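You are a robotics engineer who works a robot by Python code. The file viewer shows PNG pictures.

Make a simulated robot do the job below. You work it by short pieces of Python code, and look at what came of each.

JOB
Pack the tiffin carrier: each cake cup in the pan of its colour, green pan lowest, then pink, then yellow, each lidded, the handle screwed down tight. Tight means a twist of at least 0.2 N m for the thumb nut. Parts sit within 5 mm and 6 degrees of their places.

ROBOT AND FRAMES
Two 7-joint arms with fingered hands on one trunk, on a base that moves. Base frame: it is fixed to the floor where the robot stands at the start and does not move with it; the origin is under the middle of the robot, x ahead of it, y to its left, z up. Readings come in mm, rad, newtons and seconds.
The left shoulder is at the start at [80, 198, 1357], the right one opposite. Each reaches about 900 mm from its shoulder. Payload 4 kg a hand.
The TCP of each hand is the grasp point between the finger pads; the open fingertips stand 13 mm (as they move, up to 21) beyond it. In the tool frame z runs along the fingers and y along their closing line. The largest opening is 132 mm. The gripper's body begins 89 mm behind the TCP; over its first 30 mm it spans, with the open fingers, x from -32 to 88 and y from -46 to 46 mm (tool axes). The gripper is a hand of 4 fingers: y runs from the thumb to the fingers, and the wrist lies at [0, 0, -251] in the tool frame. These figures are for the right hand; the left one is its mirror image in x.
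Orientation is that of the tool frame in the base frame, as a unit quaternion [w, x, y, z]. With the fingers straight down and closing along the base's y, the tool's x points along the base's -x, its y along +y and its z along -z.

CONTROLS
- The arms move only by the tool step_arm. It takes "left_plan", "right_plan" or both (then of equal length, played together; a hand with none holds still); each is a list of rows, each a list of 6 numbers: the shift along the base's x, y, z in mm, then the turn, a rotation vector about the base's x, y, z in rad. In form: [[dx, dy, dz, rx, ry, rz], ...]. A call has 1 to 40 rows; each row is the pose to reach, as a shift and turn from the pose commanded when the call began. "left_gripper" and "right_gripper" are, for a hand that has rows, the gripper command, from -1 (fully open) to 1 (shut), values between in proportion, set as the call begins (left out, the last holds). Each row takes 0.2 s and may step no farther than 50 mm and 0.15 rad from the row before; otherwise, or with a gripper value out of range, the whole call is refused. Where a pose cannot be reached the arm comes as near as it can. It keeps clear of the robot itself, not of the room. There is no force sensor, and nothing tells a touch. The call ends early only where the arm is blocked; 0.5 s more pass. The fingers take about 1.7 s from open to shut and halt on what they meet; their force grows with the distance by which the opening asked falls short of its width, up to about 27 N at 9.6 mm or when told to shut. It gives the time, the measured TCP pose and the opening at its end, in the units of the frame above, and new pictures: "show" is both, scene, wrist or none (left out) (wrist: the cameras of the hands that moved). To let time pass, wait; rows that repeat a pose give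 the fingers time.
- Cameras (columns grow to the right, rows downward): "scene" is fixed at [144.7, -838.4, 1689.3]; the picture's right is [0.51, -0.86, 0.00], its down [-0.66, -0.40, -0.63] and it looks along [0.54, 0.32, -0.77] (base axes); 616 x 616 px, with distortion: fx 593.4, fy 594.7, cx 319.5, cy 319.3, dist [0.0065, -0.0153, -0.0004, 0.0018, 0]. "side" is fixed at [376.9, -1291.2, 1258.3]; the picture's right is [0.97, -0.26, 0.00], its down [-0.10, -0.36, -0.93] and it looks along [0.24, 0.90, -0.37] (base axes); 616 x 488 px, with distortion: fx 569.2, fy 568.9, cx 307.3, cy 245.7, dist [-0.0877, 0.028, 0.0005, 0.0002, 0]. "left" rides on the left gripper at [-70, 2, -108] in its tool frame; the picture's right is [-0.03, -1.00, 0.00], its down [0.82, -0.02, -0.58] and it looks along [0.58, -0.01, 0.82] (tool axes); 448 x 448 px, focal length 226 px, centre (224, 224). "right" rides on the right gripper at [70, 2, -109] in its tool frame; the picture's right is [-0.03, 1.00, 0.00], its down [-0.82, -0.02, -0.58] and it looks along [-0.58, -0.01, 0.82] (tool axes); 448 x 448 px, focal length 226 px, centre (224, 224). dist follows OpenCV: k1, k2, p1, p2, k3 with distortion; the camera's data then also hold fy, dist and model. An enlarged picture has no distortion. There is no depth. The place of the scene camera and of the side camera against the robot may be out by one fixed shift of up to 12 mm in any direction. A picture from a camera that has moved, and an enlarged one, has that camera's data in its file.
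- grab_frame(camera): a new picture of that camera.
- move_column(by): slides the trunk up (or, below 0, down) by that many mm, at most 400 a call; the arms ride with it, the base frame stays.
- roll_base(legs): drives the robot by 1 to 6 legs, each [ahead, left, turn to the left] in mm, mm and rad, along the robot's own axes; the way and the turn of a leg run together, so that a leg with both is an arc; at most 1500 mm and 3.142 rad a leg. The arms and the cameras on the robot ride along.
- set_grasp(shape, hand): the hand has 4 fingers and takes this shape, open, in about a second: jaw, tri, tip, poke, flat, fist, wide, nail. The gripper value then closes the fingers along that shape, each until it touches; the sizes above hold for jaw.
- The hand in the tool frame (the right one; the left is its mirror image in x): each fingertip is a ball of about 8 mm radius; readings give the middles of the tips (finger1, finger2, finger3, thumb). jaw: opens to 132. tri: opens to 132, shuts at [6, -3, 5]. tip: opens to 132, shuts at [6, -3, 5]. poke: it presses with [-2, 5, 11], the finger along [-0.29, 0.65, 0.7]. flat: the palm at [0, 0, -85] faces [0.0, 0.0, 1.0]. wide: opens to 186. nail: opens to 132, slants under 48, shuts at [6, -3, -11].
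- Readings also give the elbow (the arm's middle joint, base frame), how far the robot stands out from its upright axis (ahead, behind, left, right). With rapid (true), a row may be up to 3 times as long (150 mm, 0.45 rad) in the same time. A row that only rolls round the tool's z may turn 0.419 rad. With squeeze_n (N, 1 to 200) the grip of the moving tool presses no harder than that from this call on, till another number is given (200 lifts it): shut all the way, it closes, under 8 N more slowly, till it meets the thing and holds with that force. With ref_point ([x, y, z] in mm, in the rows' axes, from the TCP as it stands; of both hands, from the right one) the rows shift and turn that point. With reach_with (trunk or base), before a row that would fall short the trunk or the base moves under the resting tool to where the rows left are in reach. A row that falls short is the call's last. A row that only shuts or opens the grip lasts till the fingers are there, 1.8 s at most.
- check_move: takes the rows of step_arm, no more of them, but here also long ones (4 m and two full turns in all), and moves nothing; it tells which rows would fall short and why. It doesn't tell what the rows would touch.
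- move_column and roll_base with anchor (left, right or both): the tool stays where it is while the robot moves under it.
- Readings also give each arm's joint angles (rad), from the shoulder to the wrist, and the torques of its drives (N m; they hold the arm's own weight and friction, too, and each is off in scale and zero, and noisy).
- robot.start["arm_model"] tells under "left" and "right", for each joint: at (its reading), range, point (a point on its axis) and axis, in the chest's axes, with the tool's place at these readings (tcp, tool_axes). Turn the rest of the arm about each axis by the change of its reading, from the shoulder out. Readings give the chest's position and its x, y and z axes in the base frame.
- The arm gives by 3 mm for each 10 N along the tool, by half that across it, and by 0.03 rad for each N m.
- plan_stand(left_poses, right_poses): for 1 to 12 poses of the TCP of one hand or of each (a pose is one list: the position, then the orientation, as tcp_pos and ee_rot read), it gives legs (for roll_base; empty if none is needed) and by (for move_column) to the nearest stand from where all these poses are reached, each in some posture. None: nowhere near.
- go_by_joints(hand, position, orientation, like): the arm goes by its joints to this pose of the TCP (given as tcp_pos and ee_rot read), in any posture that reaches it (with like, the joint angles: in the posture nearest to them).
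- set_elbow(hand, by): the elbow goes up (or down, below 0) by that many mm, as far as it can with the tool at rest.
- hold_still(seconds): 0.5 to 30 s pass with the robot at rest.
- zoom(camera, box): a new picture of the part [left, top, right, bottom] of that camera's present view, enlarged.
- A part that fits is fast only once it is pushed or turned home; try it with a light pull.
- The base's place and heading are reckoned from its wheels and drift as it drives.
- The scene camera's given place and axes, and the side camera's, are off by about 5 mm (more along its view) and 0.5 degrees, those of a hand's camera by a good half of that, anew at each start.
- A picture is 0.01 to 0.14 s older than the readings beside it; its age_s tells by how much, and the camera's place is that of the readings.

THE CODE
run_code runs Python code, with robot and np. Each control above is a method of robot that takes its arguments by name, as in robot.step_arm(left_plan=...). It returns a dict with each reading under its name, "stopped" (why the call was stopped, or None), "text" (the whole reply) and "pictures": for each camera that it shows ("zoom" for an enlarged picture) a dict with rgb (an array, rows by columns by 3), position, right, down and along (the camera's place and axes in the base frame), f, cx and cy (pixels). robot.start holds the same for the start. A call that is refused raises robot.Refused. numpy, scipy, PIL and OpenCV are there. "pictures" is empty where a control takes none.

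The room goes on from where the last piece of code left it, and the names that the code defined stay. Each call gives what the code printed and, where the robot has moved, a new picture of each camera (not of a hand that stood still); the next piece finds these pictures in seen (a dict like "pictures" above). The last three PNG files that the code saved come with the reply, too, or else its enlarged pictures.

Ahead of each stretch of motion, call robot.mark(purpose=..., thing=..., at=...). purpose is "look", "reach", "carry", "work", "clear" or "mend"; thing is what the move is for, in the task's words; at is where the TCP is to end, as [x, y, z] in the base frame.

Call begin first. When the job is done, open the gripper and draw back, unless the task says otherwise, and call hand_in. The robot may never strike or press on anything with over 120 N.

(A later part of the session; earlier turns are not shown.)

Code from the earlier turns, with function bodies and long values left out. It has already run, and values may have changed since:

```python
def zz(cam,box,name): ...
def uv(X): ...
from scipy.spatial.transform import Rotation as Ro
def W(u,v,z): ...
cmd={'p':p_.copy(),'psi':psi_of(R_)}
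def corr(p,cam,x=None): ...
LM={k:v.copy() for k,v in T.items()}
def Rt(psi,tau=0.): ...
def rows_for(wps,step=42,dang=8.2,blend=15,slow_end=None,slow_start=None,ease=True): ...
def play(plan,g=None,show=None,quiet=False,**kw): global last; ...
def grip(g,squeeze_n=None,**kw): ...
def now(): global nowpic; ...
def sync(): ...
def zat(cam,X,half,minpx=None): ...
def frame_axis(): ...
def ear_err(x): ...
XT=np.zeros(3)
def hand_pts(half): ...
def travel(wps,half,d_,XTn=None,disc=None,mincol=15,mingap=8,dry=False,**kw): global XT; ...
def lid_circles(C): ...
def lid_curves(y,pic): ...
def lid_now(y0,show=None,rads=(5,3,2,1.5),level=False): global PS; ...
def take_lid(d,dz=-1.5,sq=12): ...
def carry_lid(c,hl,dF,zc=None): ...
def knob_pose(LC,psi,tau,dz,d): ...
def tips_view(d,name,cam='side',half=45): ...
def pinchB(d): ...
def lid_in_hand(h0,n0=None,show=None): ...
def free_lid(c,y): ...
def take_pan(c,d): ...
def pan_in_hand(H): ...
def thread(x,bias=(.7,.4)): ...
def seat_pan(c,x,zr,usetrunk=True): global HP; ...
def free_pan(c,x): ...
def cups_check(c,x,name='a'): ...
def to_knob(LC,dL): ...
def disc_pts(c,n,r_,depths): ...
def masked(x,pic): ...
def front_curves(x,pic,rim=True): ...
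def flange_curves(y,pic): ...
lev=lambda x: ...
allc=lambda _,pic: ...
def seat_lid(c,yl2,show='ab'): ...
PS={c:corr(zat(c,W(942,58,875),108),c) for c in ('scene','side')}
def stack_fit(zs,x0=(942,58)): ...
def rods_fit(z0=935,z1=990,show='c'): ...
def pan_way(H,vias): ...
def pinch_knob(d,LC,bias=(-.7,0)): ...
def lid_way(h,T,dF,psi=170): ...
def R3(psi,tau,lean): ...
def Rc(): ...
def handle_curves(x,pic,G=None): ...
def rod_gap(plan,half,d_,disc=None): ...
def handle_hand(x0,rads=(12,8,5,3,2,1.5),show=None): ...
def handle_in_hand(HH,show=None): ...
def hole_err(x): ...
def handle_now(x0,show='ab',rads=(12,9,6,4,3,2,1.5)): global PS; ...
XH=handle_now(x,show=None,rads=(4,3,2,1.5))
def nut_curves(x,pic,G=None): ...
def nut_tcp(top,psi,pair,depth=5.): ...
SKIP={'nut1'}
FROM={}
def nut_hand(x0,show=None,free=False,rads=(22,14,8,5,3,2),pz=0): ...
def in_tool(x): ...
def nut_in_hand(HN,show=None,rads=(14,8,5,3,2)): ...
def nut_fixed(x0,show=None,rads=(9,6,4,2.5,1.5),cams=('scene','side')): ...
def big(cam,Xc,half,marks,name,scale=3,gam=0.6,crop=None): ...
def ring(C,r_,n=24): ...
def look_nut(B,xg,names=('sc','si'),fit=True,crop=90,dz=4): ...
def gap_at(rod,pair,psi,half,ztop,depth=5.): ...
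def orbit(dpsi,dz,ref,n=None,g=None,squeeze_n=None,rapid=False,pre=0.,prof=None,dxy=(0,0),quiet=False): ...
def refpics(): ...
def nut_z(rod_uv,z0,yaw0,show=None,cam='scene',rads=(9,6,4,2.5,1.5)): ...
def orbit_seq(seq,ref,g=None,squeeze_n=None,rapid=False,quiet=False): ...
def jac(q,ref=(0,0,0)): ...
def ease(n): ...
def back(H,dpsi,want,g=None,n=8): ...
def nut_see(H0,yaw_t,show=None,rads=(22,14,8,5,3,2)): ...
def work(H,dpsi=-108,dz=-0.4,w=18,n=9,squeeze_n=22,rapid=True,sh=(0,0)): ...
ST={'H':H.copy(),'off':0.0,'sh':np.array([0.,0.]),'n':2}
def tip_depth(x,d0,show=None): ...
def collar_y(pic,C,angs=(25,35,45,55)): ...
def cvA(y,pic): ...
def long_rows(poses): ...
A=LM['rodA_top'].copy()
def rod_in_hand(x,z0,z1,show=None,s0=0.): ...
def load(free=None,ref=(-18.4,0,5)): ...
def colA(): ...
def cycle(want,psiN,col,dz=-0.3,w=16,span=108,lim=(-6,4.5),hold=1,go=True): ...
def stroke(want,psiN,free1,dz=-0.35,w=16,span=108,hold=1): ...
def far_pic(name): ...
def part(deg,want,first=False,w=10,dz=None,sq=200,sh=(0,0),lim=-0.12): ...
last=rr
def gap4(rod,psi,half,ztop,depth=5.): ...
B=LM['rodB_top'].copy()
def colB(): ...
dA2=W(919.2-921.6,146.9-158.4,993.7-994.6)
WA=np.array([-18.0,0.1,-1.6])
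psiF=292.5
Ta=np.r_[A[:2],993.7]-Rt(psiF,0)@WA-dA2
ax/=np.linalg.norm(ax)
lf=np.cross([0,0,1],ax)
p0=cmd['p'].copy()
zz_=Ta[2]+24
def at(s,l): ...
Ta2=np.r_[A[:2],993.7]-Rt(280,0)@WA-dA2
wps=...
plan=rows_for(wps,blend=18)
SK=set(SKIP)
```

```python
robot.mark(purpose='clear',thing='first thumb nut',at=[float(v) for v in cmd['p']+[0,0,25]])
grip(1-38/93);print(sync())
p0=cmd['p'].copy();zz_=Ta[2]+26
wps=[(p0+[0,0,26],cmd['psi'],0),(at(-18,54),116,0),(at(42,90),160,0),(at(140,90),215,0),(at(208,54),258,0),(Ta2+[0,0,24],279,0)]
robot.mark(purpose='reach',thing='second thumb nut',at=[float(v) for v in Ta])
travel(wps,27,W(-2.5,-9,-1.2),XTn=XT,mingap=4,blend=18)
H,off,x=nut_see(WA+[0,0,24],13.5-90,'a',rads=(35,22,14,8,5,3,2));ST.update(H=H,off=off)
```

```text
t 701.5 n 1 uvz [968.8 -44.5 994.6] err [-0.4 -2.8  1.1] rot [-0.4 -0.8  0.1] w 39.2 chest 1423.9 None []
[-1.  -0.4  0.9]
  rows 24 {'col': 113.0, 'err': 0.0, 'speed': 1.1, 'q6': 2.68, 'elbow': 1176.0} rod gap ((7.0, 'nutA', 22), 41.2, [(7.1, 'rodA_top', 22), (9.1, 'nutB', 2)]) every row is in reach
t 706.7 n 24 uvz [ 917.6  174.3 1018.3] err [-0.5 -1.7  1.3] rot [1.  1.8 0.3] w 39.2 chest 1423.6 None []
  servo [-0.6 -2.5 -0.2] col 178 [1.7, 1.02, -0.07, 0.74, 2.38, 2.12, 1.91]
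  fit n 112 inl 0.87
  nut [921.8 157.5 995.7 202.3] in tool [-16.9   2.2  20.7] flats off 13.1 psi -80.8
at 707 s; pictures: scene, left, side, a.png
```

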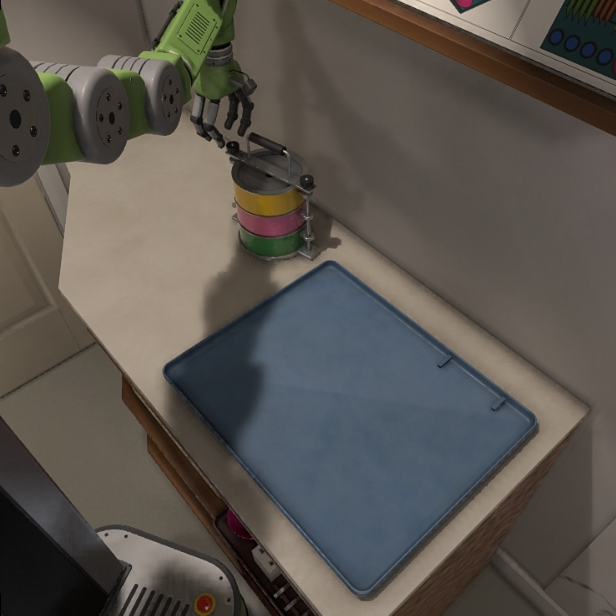

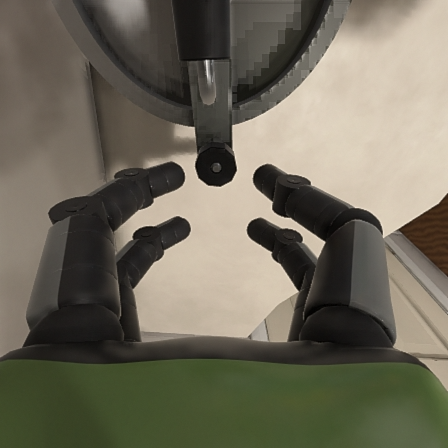

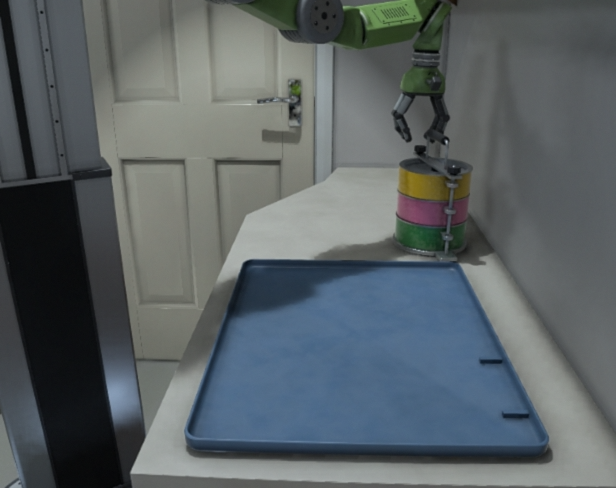

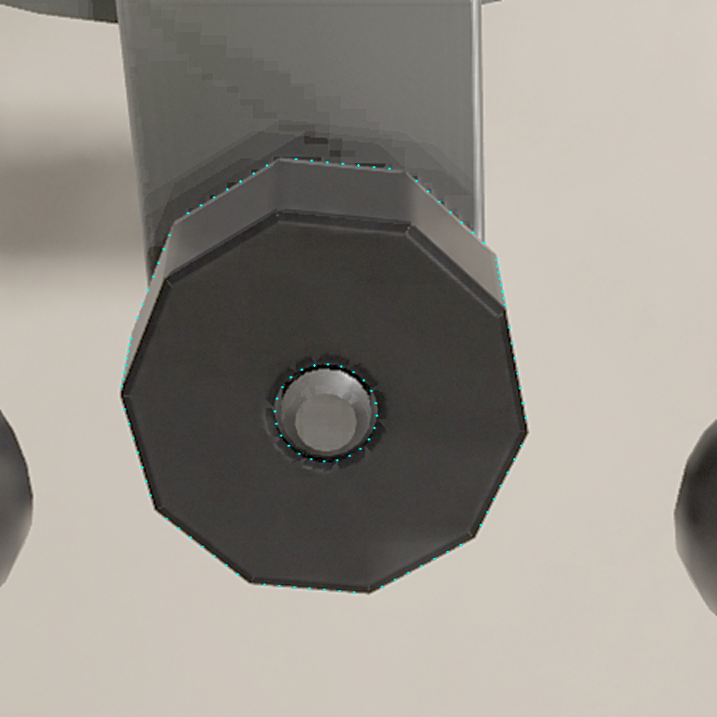

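```python
p,R=now();psiF=x[3]+90-1.0
Rf=Rt(psiF,0);Tf=W(*x[:3])-Rf@WA;d_=Tf-p;rv_=Ro.from_matrix(Rf@R.T).as_rotvec();print(uv(d_),np.degrees(uv(rv_)))
rows=[[float(v) for v in (*(d_*[a,a,b]),*(rv_*a))] for a,b in ((0.4,0.12),(0.85,0.36),(1,0.65),(1,0.88),(1,1))]
play((rows,np.r_[cmd['p']+d_,psiF,0]),g=1-35/93);print(sync())
H,off,x=nut_see(WA,1-90,'a');ST.update(H=H,off=off);print(last['left_joint torques'])
```

```text
[ -2.4   0.8 -22.7] [-0.6 -1.9 12.1]
t 708.1 n 5 uvz [916.3 175.6 995. ] err [1.2 1.3 0.9] rot [ 0.1 -0.2  0. ] w 34.8 chest 1423.6 None []
[ 0.5 -0.5 -0.7]
  fit n 113 inl 0.86
  nut [922.2 156.3 994.4 202.4] in tool [-18.6  -0.2  -1.1] flats off 1.1 psi -68.7
[0.79, 19.36, 11.37, 7.15, 0.03, 0.05, 0.06]
at 708 s; pictures: scene, left, side, a.png
```

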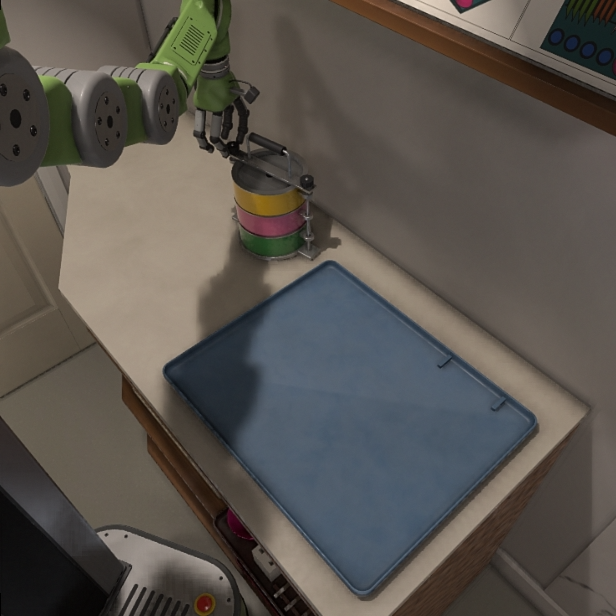

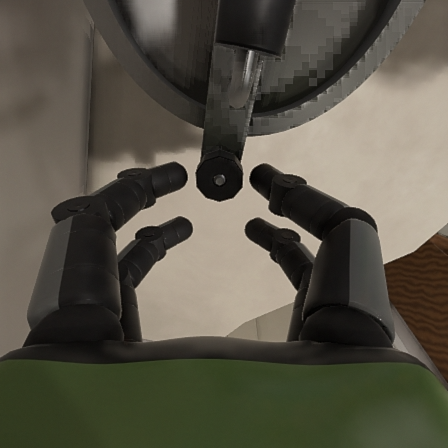

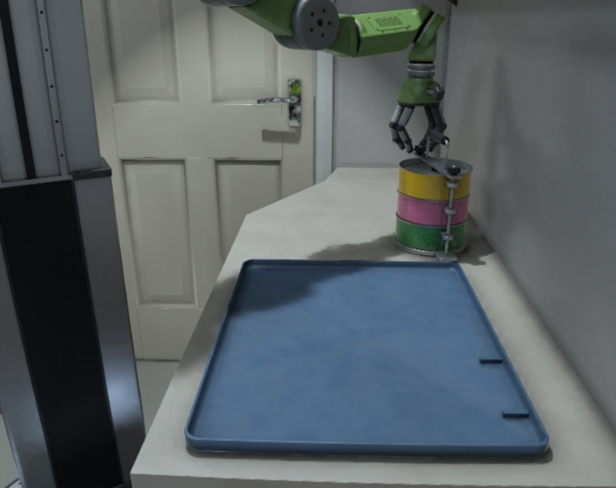

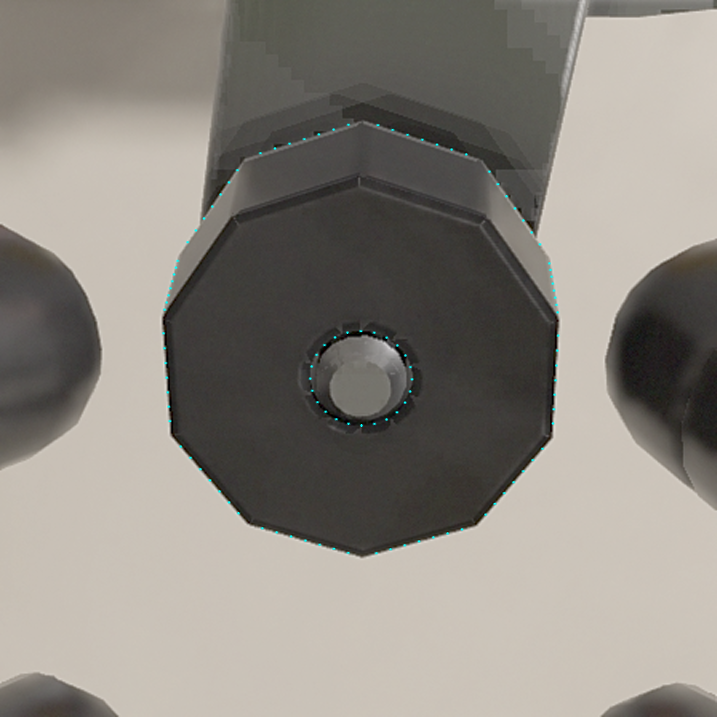

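```python
robot.mark(purpose='work',thing='second thumb nut',at=[float(v) for v in cmd['p']])
grip(1-10/93,squeeze_n=200)
H1,off1,x=nut_see(ST['H'],ST['off']-90);ST['F']=load(None,(-18,0,5));ST.update(H1=H1,off1=off1,H=H1.copy());print(last['left_fingertips'])
part(8,WA,lim=-0.45,dz=0,sh=tuple(-0.25*ST['F']))
```

```text
t 709.4 n 1 uvz [914.7 174.5 993.5] err [-1.   0.8  0.2] rot [ 0.1 -0.   0.2] w 17.6 chest 1423.6 None []
  fit n 112 inl 0.7
  nut [920.7 156.3 995.5 202.3] in tool [-18.5   0.2  -1.7] flats off 0.9 psi -68.6
  F [3.4 1.4] twist -0.14 [-0.04, 21.48, 12.23, 7.58, 0.17, -0.3, -0.02]
[[-18.1, 18.5, 4.0], [18.5, 5.8, 1.3], [17.3, -4.4, -0.2], [-18.6, -17.8, 5.0]]
  fit n 111 inl 0.75
  nut [921.4 157.7 995.9 202.1] in tool [-20.3   0.6  -1.6] flats off 8.6 psi -76.5
  F [ 2.7 -1.6] twist -0.165 [-1.12, 20.76, 11.13, 7.04, 0.72, 0.37, -0.07]
part 8 psi 283.3 lag 7.7 t 710.0 None tips [[-18.0, 18.4, 4.8], [18.5, 5.8, 1.3], [18.0, -4.2, 1.8], [-18.6, -17.8, 5.0]]
at 710 s; pictures: scene, left, side, a.png
```

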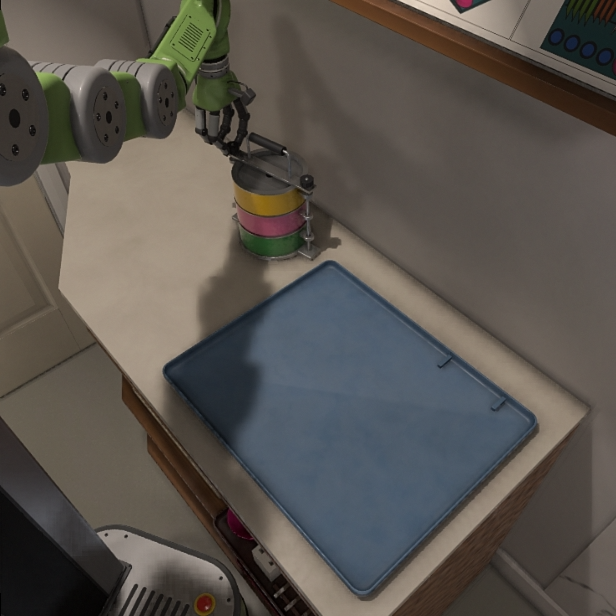

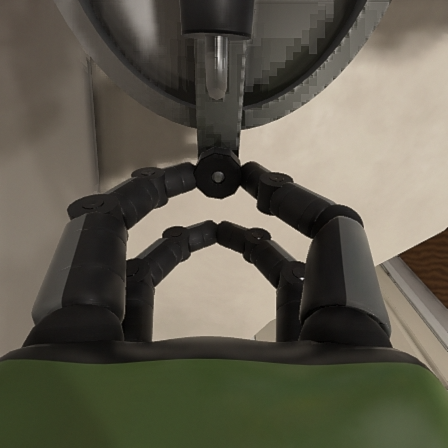

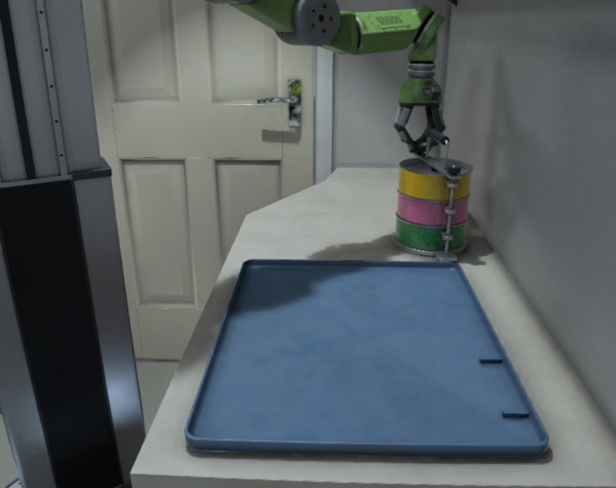

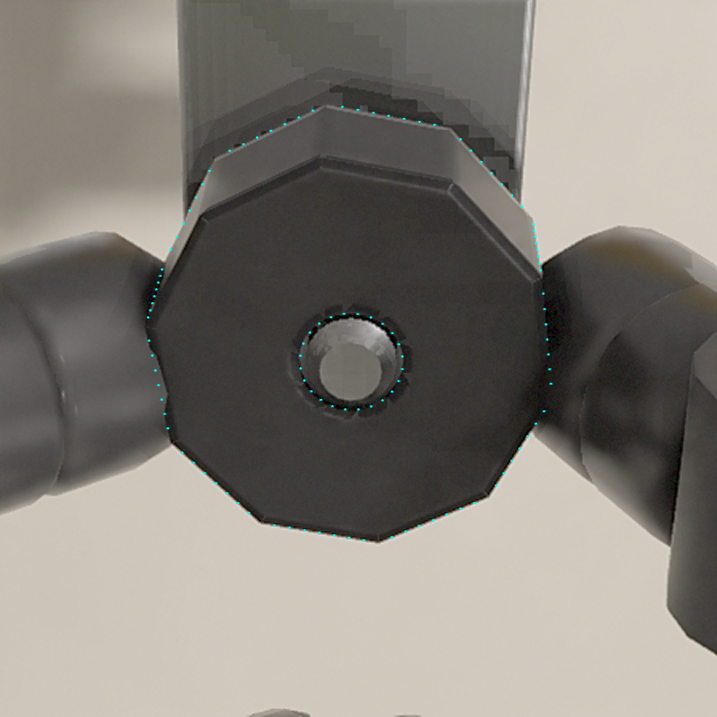

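```python
H=np.array([-18.6,0.0,-1.3])
sh=np.array([0.25*3.4,0.25*1.4,0])+uv(Rt(290,0)@np.array([-0.5,-0.5,0.3]));print(sh)
orbit_seq([(0,0,0,0),(6.7,*sh)],H,g=1-35/93)
H,off,x=nut_see(WA,2-90,'a');ST.update(H=H,off=off)
```

```text
[ 0.6 -0.3 -0.3]
t 711.7 n 2 uvz [915.5 173.7 995. ] err [ 0.9 -2.7  1.1] rot [ 0.1 -0.6 -0.4] w 34.6 chest 1423.7 None []
  servo [ 0.  -3.3 -0.5] [0.75, 19.92, 10.9, 6.67, 0.03, 0.09, 0.06] [[-17.5, 25.8, 5.7], [17.9, 24.5, 5.0], [17.7, -25.0, 5.2], [-18.2, -24.6, 5.4]] psi 290.0093971805541
  fit n 112 inl 0.88
  nut [920.4 156.7 994.7 202.3] in tool [-17.4  -0.1  -1.3] flats off 2.6 psi -70.2
at 712 s; pictures: scene, left, side, a.png
```

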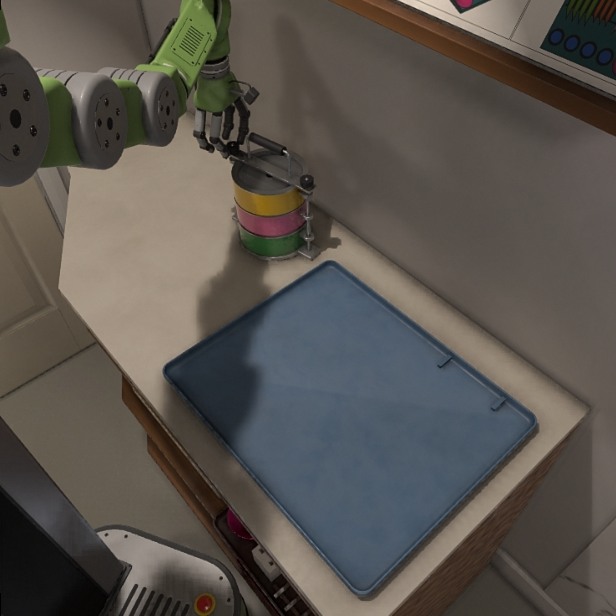

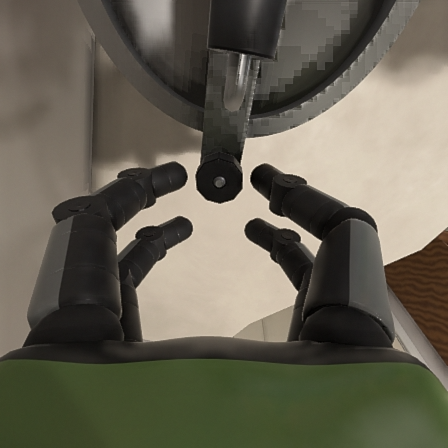

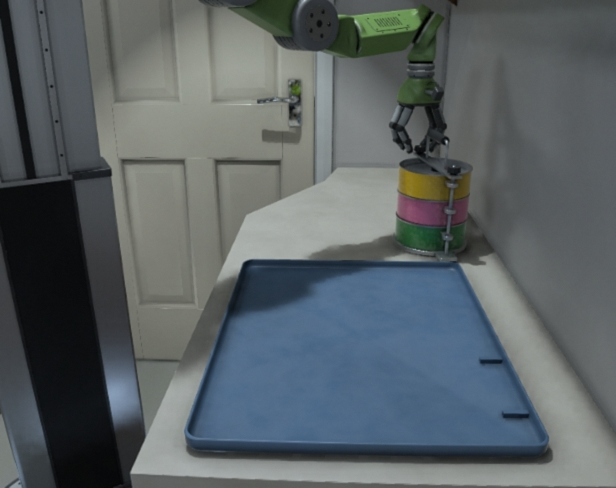

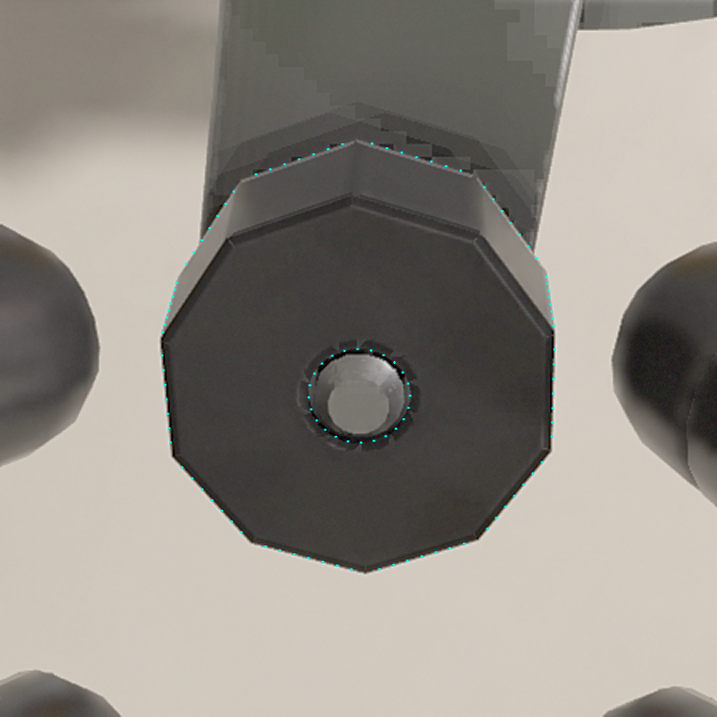

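```python
grip(1-10/93,squeeze_n=200)
H1,off1,x=nut_see(ST['H'],ST['off']-90,'a');ST['F']=load(None,(-18,0,5));ST.update(H1=H1,off1=off1,H=H1.copy());print(last['left_fingertips'])
```

```text
t 713.4 n 1 uvz [916.5 174.4 993.8] err [1.9 1.2 0.4] rot [ 0.1 -0.2 -0.1] w 20.9 chest 1424.2 None []
  fit n 110 inl 0.75
  nut [922.7 157.7 994.8 202.3] in tool [-17.6   0.2  -2.3] flats off 2.3 psi -70.1
  F [ 2.9 -1.2] twist -0.157 [-1.02, 22.28, 13.57, 8.77, 0.65, 0.27, -0.06]
[[-18.2, 16.8, 3.7], [18.6, 3.9, -0.8], [18.0, -6.0, -0.7], [-18.2, -17.7, 4.0]]
at 713 s; pictures: scene, left, side, a.png
```

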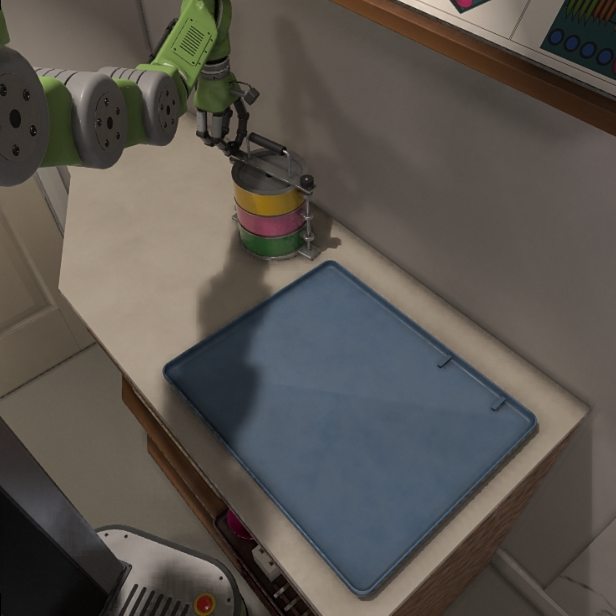

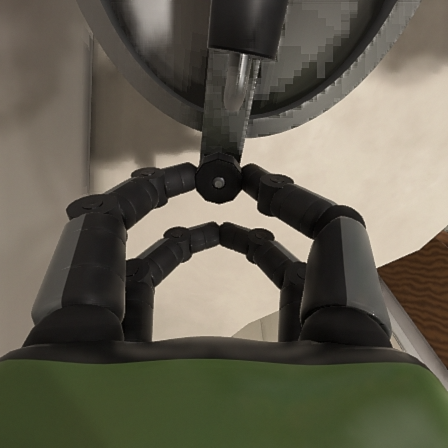

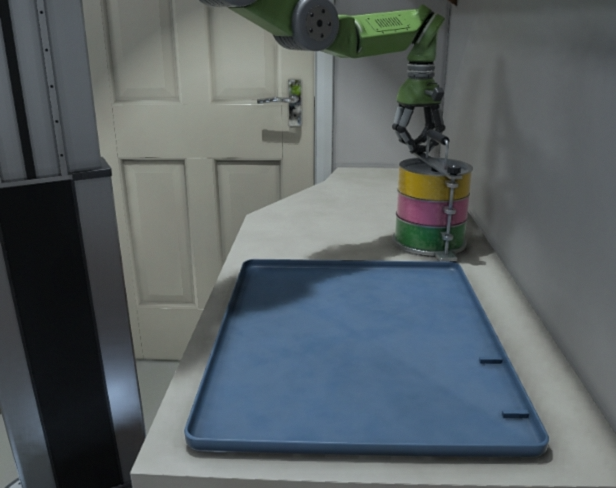

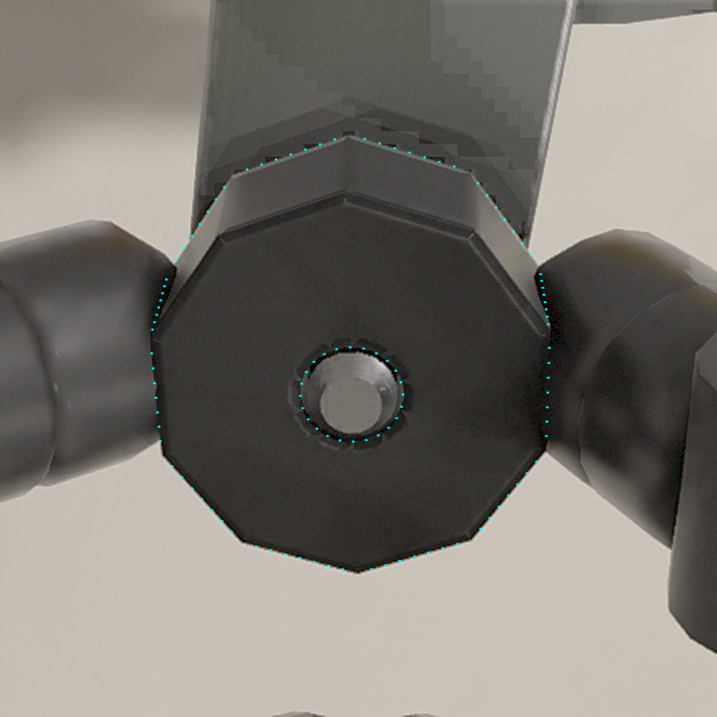

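```python
part(3,WA,lim=-0.45,dz=0,sh=tuple(-0.45*ST['F']))
```

```text
fit n 113 inl 0.78
  nut [922.  157.8 995.1 202.1] in tool [-17.6   0.4  -2.1] flats off 4.9 psi -72.8
  F [-0.9  1.8] twist -0.25 [1.93, 22.63, 13.51, 8.81, -0.43, -0.21, -0.2]
part 3 psi 287.0 lag 2.6 t 714.5 None tips [[-18.2, 16.8, 3.7], [18.6, 3.9, -0.8], [18.0, -6.0, -0.7], [-19.9, -17.6, 3.8]]
at 714 s; pictures: scene, side, a.png
```

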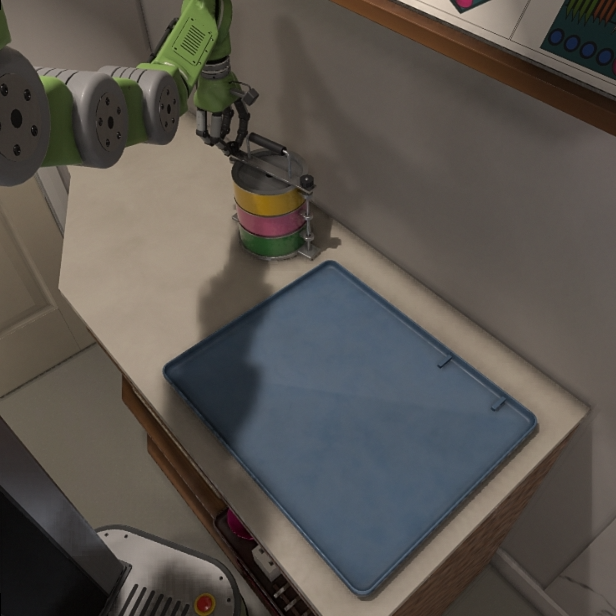

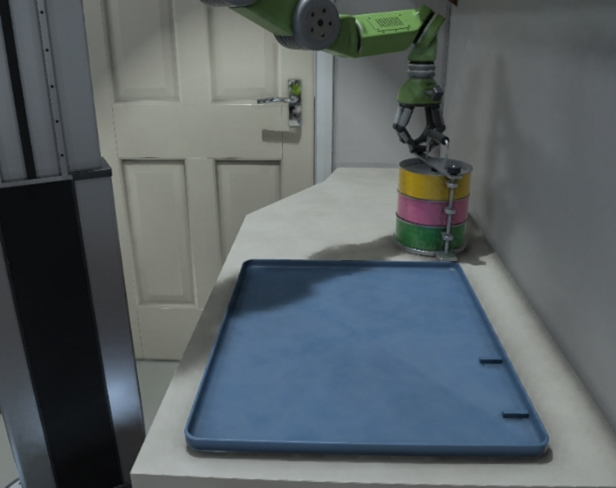

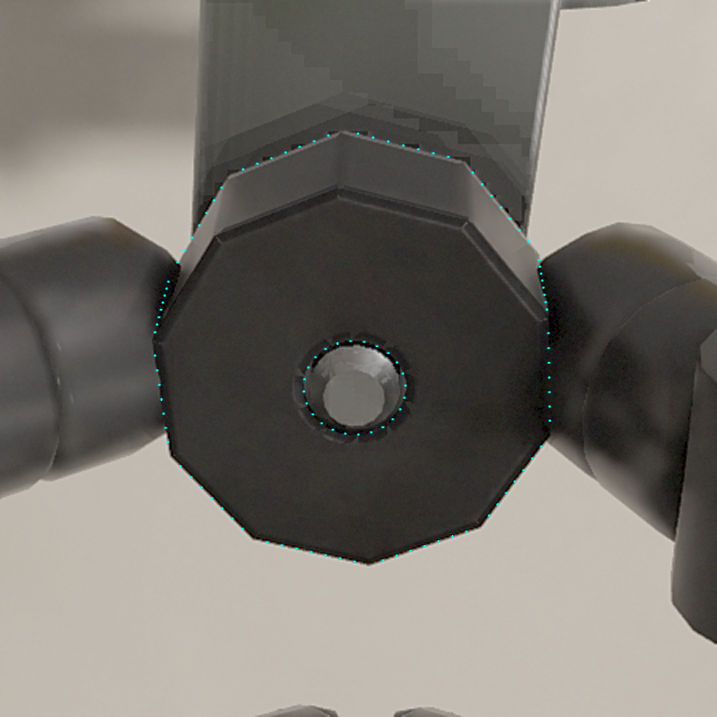

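```python
part(4,WA,lim=-0.45,dz=0,sh=tuple(-0.1*ST['F']))
```

```text
fit n 112 inl 0.81
  nut [920.6 157.5 995.5 201.7] in tool [-17.4   0.6  -1.8] flats off 8.6 psi -76.9
  F [-1.7  2. ] twist -0.233 [2.25, 23.42, 14.27, 8.99, -0.68, -0.23, -0.2]
part 4 psi 283.0 lag 3.7 t 715.1 None tips [[-18.2, 16.8, 3.7], [18.6, 3.9, -0.8], [18.0, -6.0, -0.7], [-19.9, -17.6, 3.8]]
at 715 s; pictures: scene, left, side, a.png
```

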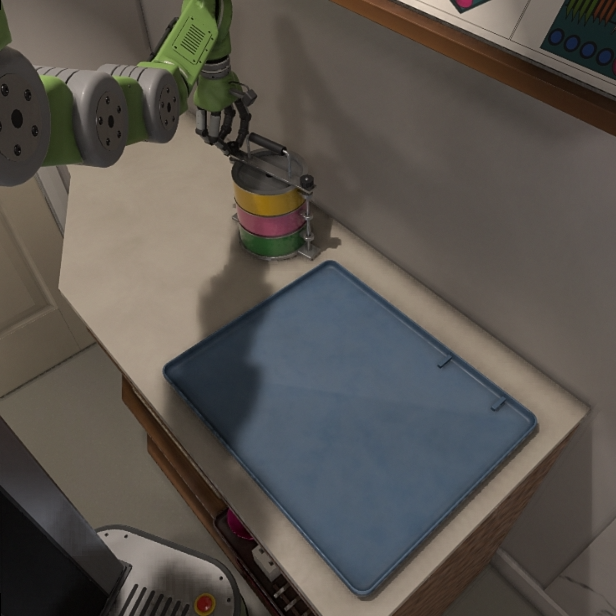

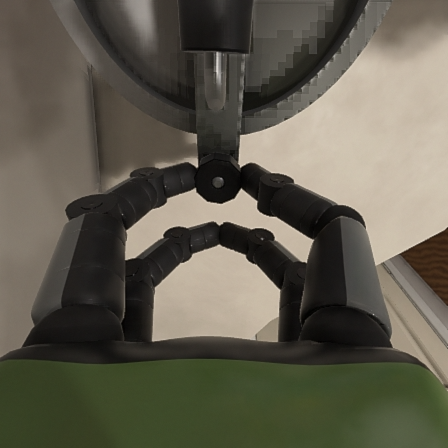

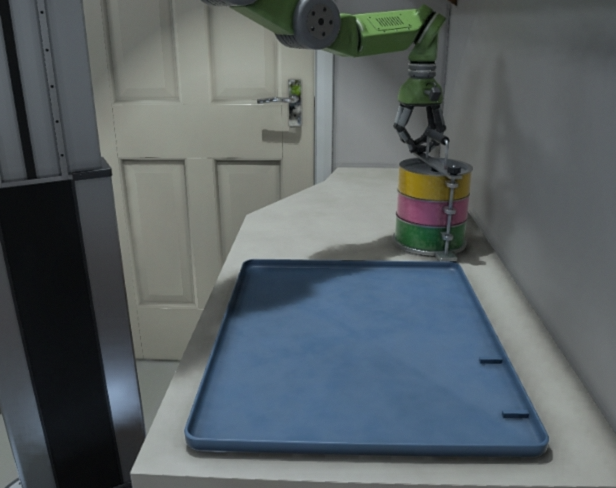

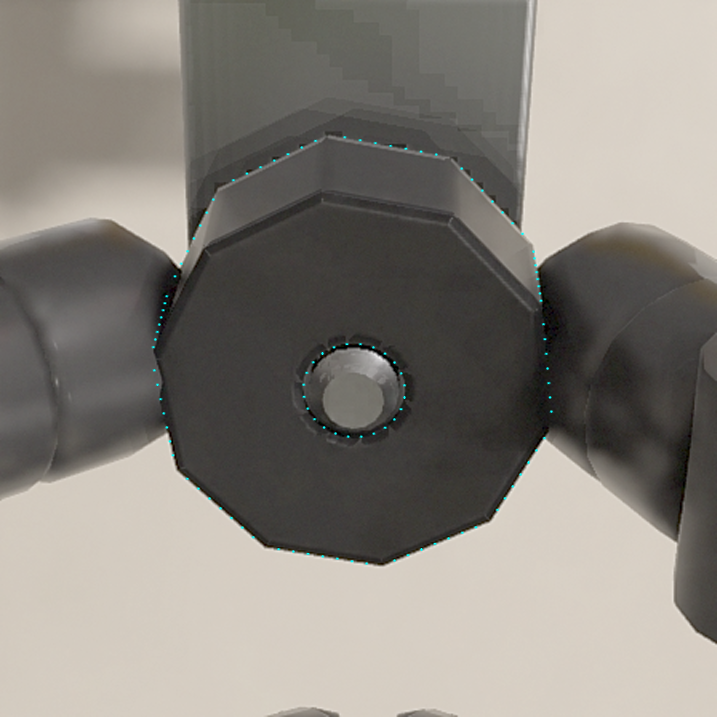

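```python
part(5,WA,lim=-0.45,dz=0,sh=tuple(-0.15*ST['F']))
```

```text
fit n 109 inl 0.76
  nut [921.4 157.5 995.1 201.8] in tool [-16.1   0.6  -1.7] flats off 13.9 psi -82.0
  F [-0.3  3.8] twist -0.159 [2.56, 24.2, 14.91, 9.62, -0.83, -0.68, -0.1]
part 5 psi 278.0 lag 5.3 t 715.7 None tips [[-18.2, 16.8, 3.7], [18.6, 3.9, -0.8], [18.0, -6.0, -0.7], [-19.9, -17.6, 3.8]]
at 716 s; pictures: scene, left, side, a.png
```

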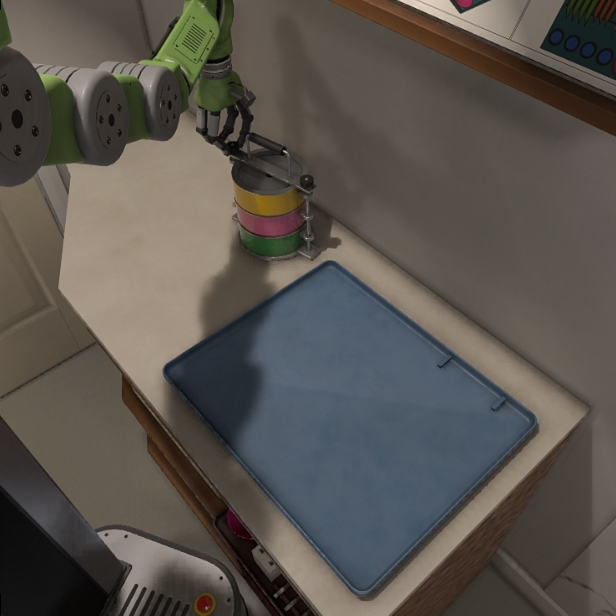

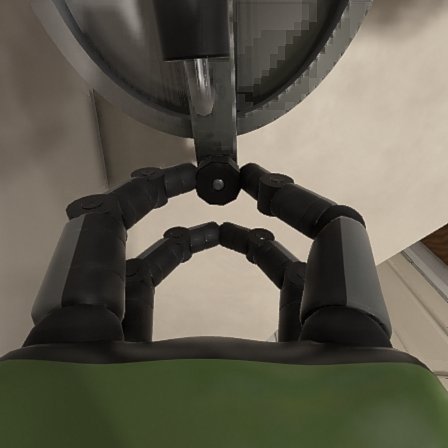

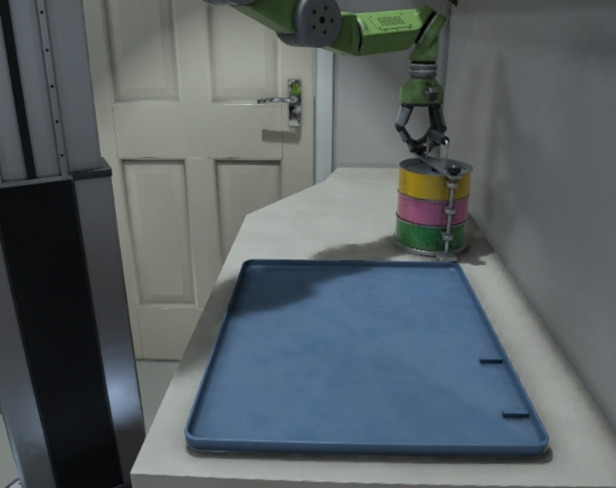

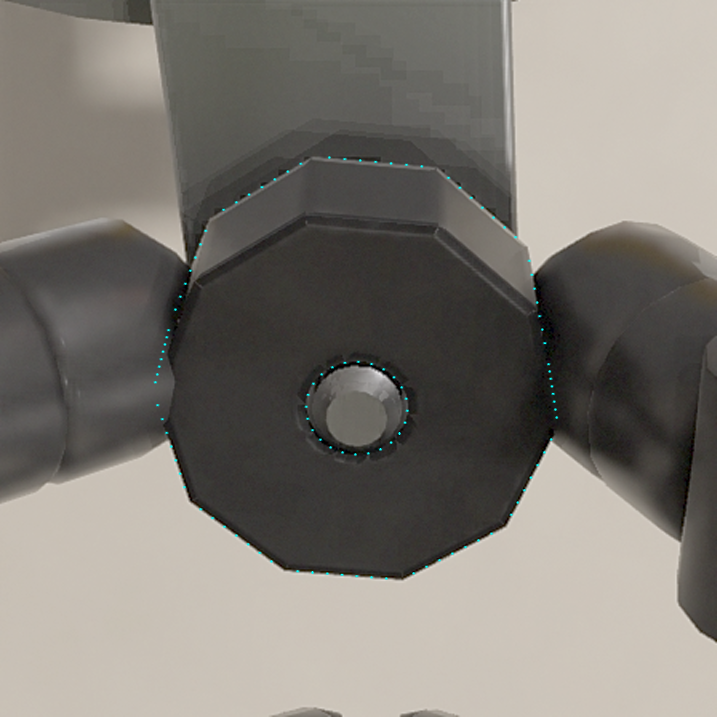

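```python
robot.mark(purpose='clear',thing='second thumb nut',at=[float(v) for v in cmd['p']+W(-190,-10,50)])
try: grip(1-44/93)
except RuntimeError as e: print('pose check',last['stopped'])
print(sync())
H,off,x=nut_see(np.array([-17.6,0.3,-1.5]),13.5-90)
FROM.clear();FROM.update({'nutA':2,'rodA_top':2,'end1':2,'stack':2})
p0=cmd['p'].copy();ps=cmd['psi']
wps=[(p0+[0,0,26],ps,0),(p0+lf*70+ax*8+[0,0,28],ps-6,0),(p0+W(-200,-15,55),ps-45,0)]
travel(wps,[30,45],W(-2.5,-11,-1.2),XTn=XT,mingap=4,blend=14,g=1-74/93)
```

```text
t 717.9 n 1 uvz [918.6 175.  994.9] err [-0.   1.7  1.5] rot [-0.1 -0.1 -0.2] w 44.9 chest 1422.7 None []
[-1.7  1.4 -0.9]
  fit n 113 inl 0.76
  nut [920.6 157.5 994.1 202.1] in tool [-17.5   1.3  -1.6] flats off 14.3 psi -82.2
  rows 9 {'col': 119.0, 'err': 29.6, 'speed': 1.63, 'q6': 2.66, 'elbow': 1188.0} rod gap ((8.5, 'rodA_top', 2), 86.9, [(8.7, 'nutA', 2), (24.3, 'post1', 2)]) left hand would fall short: row 6, 7, 8, 9 (row 6: joint 1 at its end (1 is at the shoulder); short by 15.0 mm and 0.07 rad; no clear posture reaches the last pose from here; it does with the base -100.0 mm ahead and 0.0 to the left; it does with the tool turned by [0.209, 0.157, 0.0] rad about the base axes; with reach_with the robot looks for a place from which the rows are in reach)
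Traceback (most recent call last):
  File "code269", line 9, in <module>
    travel(wps,[30,45],W(-2.5,-11,-1.2),XTn=XT,mingap=4,blend=14,g=1-74/93)
    ~~~~~~^^^^^^^^^^^^^^^^^^^^^^^^^^^^^^^^^^^^^^^^^^^^^^^^^^^^^^^^^^^^^^^^^
  File "code119", line 33, in travel
    if res['col']<mincol or gap[0][0]<mingap or gap[1]<8 or not t.startswith('every row is in reach'): raise RuntimeError('not moved')
                                                                                                       ^^^^^^^^^^^^^^^^^^^^^^^^^^^^^^^
RuntimeError: not moved
at 718 s; pictures: scene, left, side, 4750_zoom.png
```

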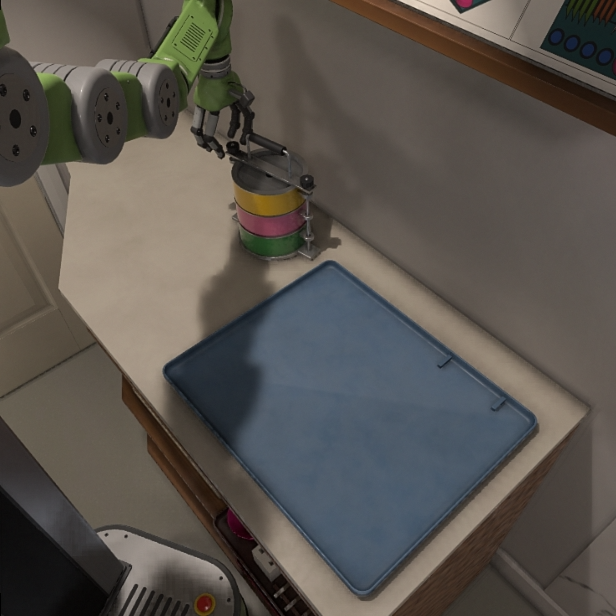

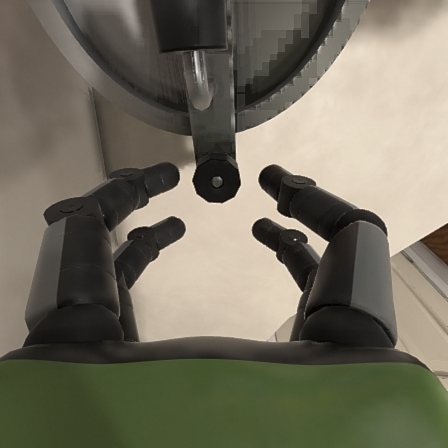

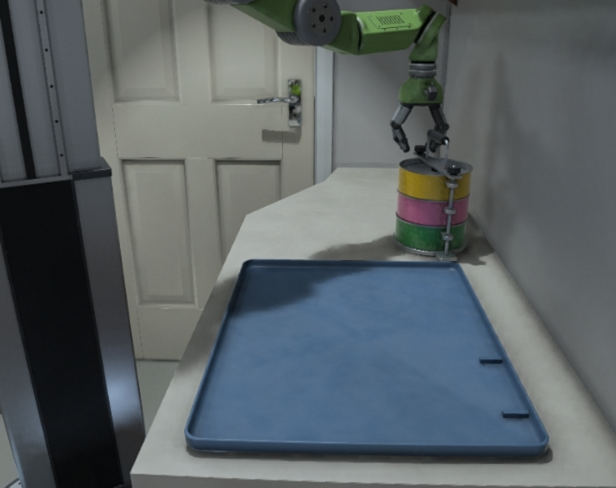

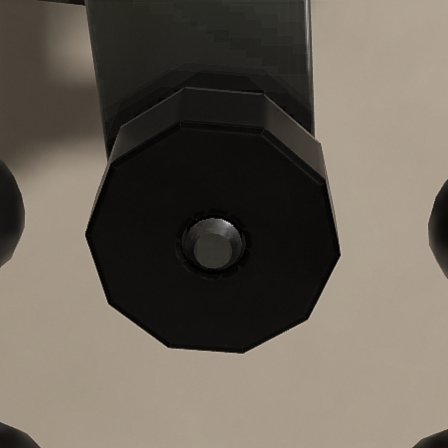

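```python
pe=W(745,-5,1045)
wps=[(p0+[0,0,26],ps,0),(p0+lf*62+[0,0,28],ps-8,0),(W(812,110,1030),ps-35,0),(pe,ps-80,0)]
robot.mark(purpose='clear',thing='second thumb nut',at=[float(v) for v in pe])
travel(wps,[30,45],W(-2.5,-11,-1.2),XTn=XT,mingap=4,blend=14,g=1-74/93)
zz('side',[370,110,500,275],'a'); zz('scene',[205,110,345,275],'b')
```

```text
rows 13 {'col': 115.0, 'err': 0.0, 'speed': 1.19, 'q6': 2.82, 'elbow': 1179.0} rod gap ((8.7, 'rodA_top', 2), 86.9, [(8.8, 'nutA', 2), (14.1, 'post1', 3)]) every row is in reach
t 721.0 n 13 uvz [ 746.    -6.7 1047.6] err [ 1.  -1.7  2.6] rot [-0.   0.5 -0.3] w 72.3 chest 1423.8 None []
  servo [0.2 0.5 3.1] col 114 [1.63, -0.45, 1.31, 1.2, 1.83, 2.87, -0.01]
at 721 s; pictures: scene, left, side, a.png, b.png
```

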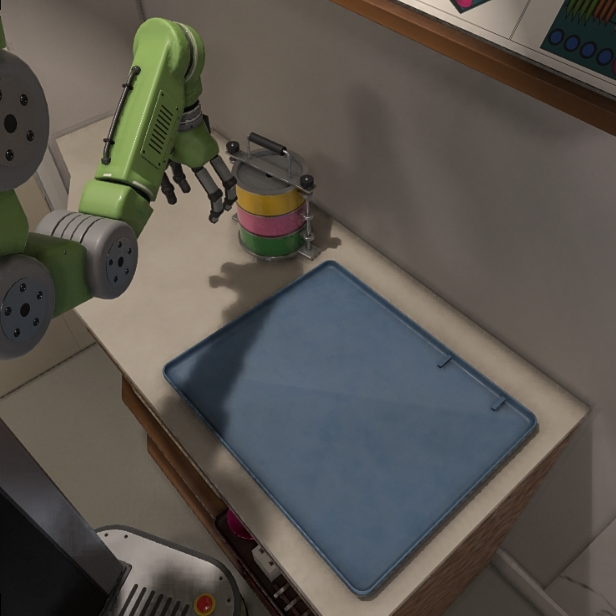

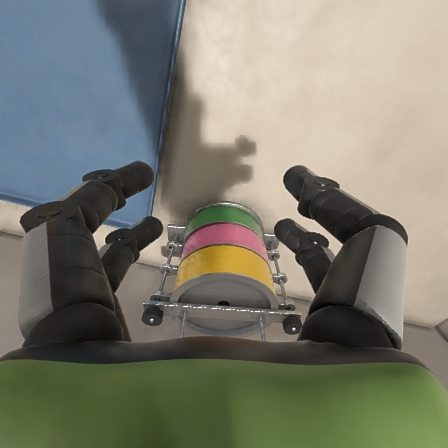

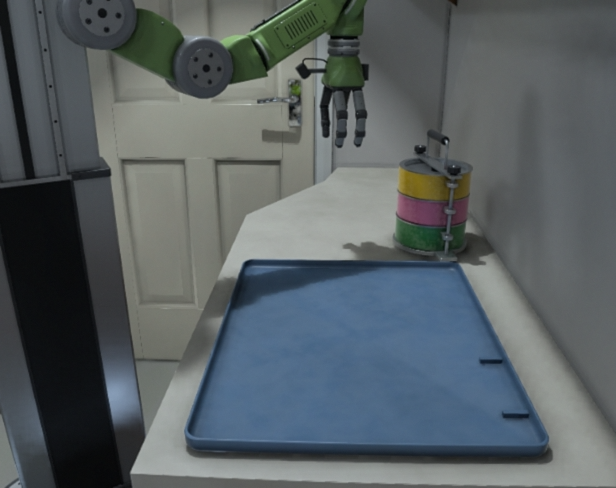

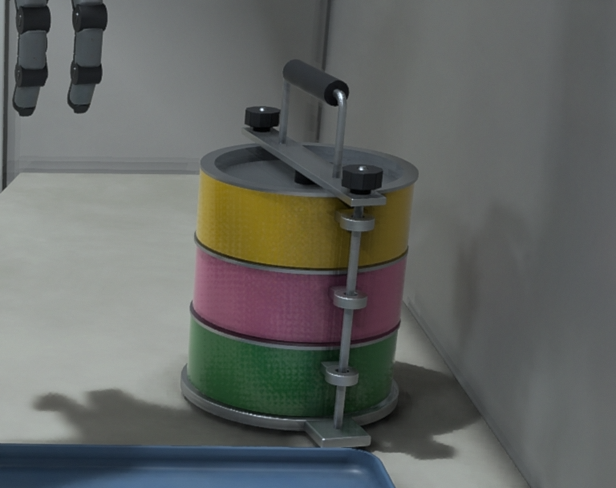

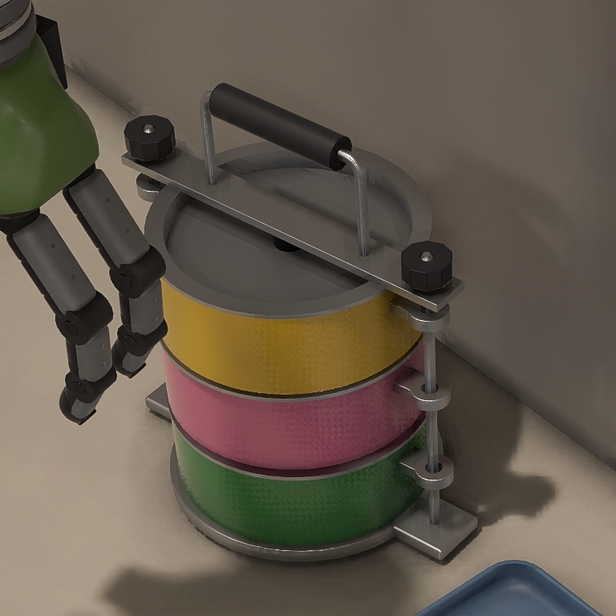

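```python
xa=nut_fixed(np.array([919.2,146.9,993.7,22.5,0,0]));xb=nut_fixed(np.array([961.9,-31.4,993.7,30,0,0]),show='c')
LM['rodA_top']=W(xa[0],xa[1],994.3);LM['rodB_top']=W(xb[0],xb[1],994.3)
ctr=(xa[:2]+xb[:2])/2;print('centre',ctr,'axis',frame_axis(),'moved',np.hypot(*(ctr-[964.8,61.4])))
xh=handle_now(np.array(XH,float),show=None)
pics=list(PS.values())
PS={c:corr(zat(c,W(*ctr,900),h_),c) for c,h_ in (('scene',125),('side',110))};pics=list(PS.values())
out=stack_fit([864.5,917.8,971.0],tuple(ctr))
```

```text
fit n 223 inl 0.82
  nut [919.39, 147.66, 993.62, 26.9, -1.8, 0.12]
  fit n 223 inl 0.8
  nut [961.62, -31.1, 993.5, 30.84, -1.35, 0.11]
centre [940.5  58.3] axis 103.29156300646837 moved 24.498700023846602
  fit n 740 inl 0.74
  handle [940.85, 57.02, 977.62, 102.84, -0.35, 0.53] holes less rods [[0.9, -0.7, -21.3], [-0.3, -1.9, -20.6]]
pan [940.8, 56.35, 864.5, 102.46] lid [940.21, 56.06, 866.5]
pan [942.64, 60.1, 917.8, 102.08] lid [940.87, 58.43, 921.86]
pan [941.89, 59.49, 971.0, 102.37] lid [941.71, 58.28, 972.9]
plate [940.39, 56.7, 814.76, 78.28]
at 721 s; pictures: c.png, a.png, b.png
```

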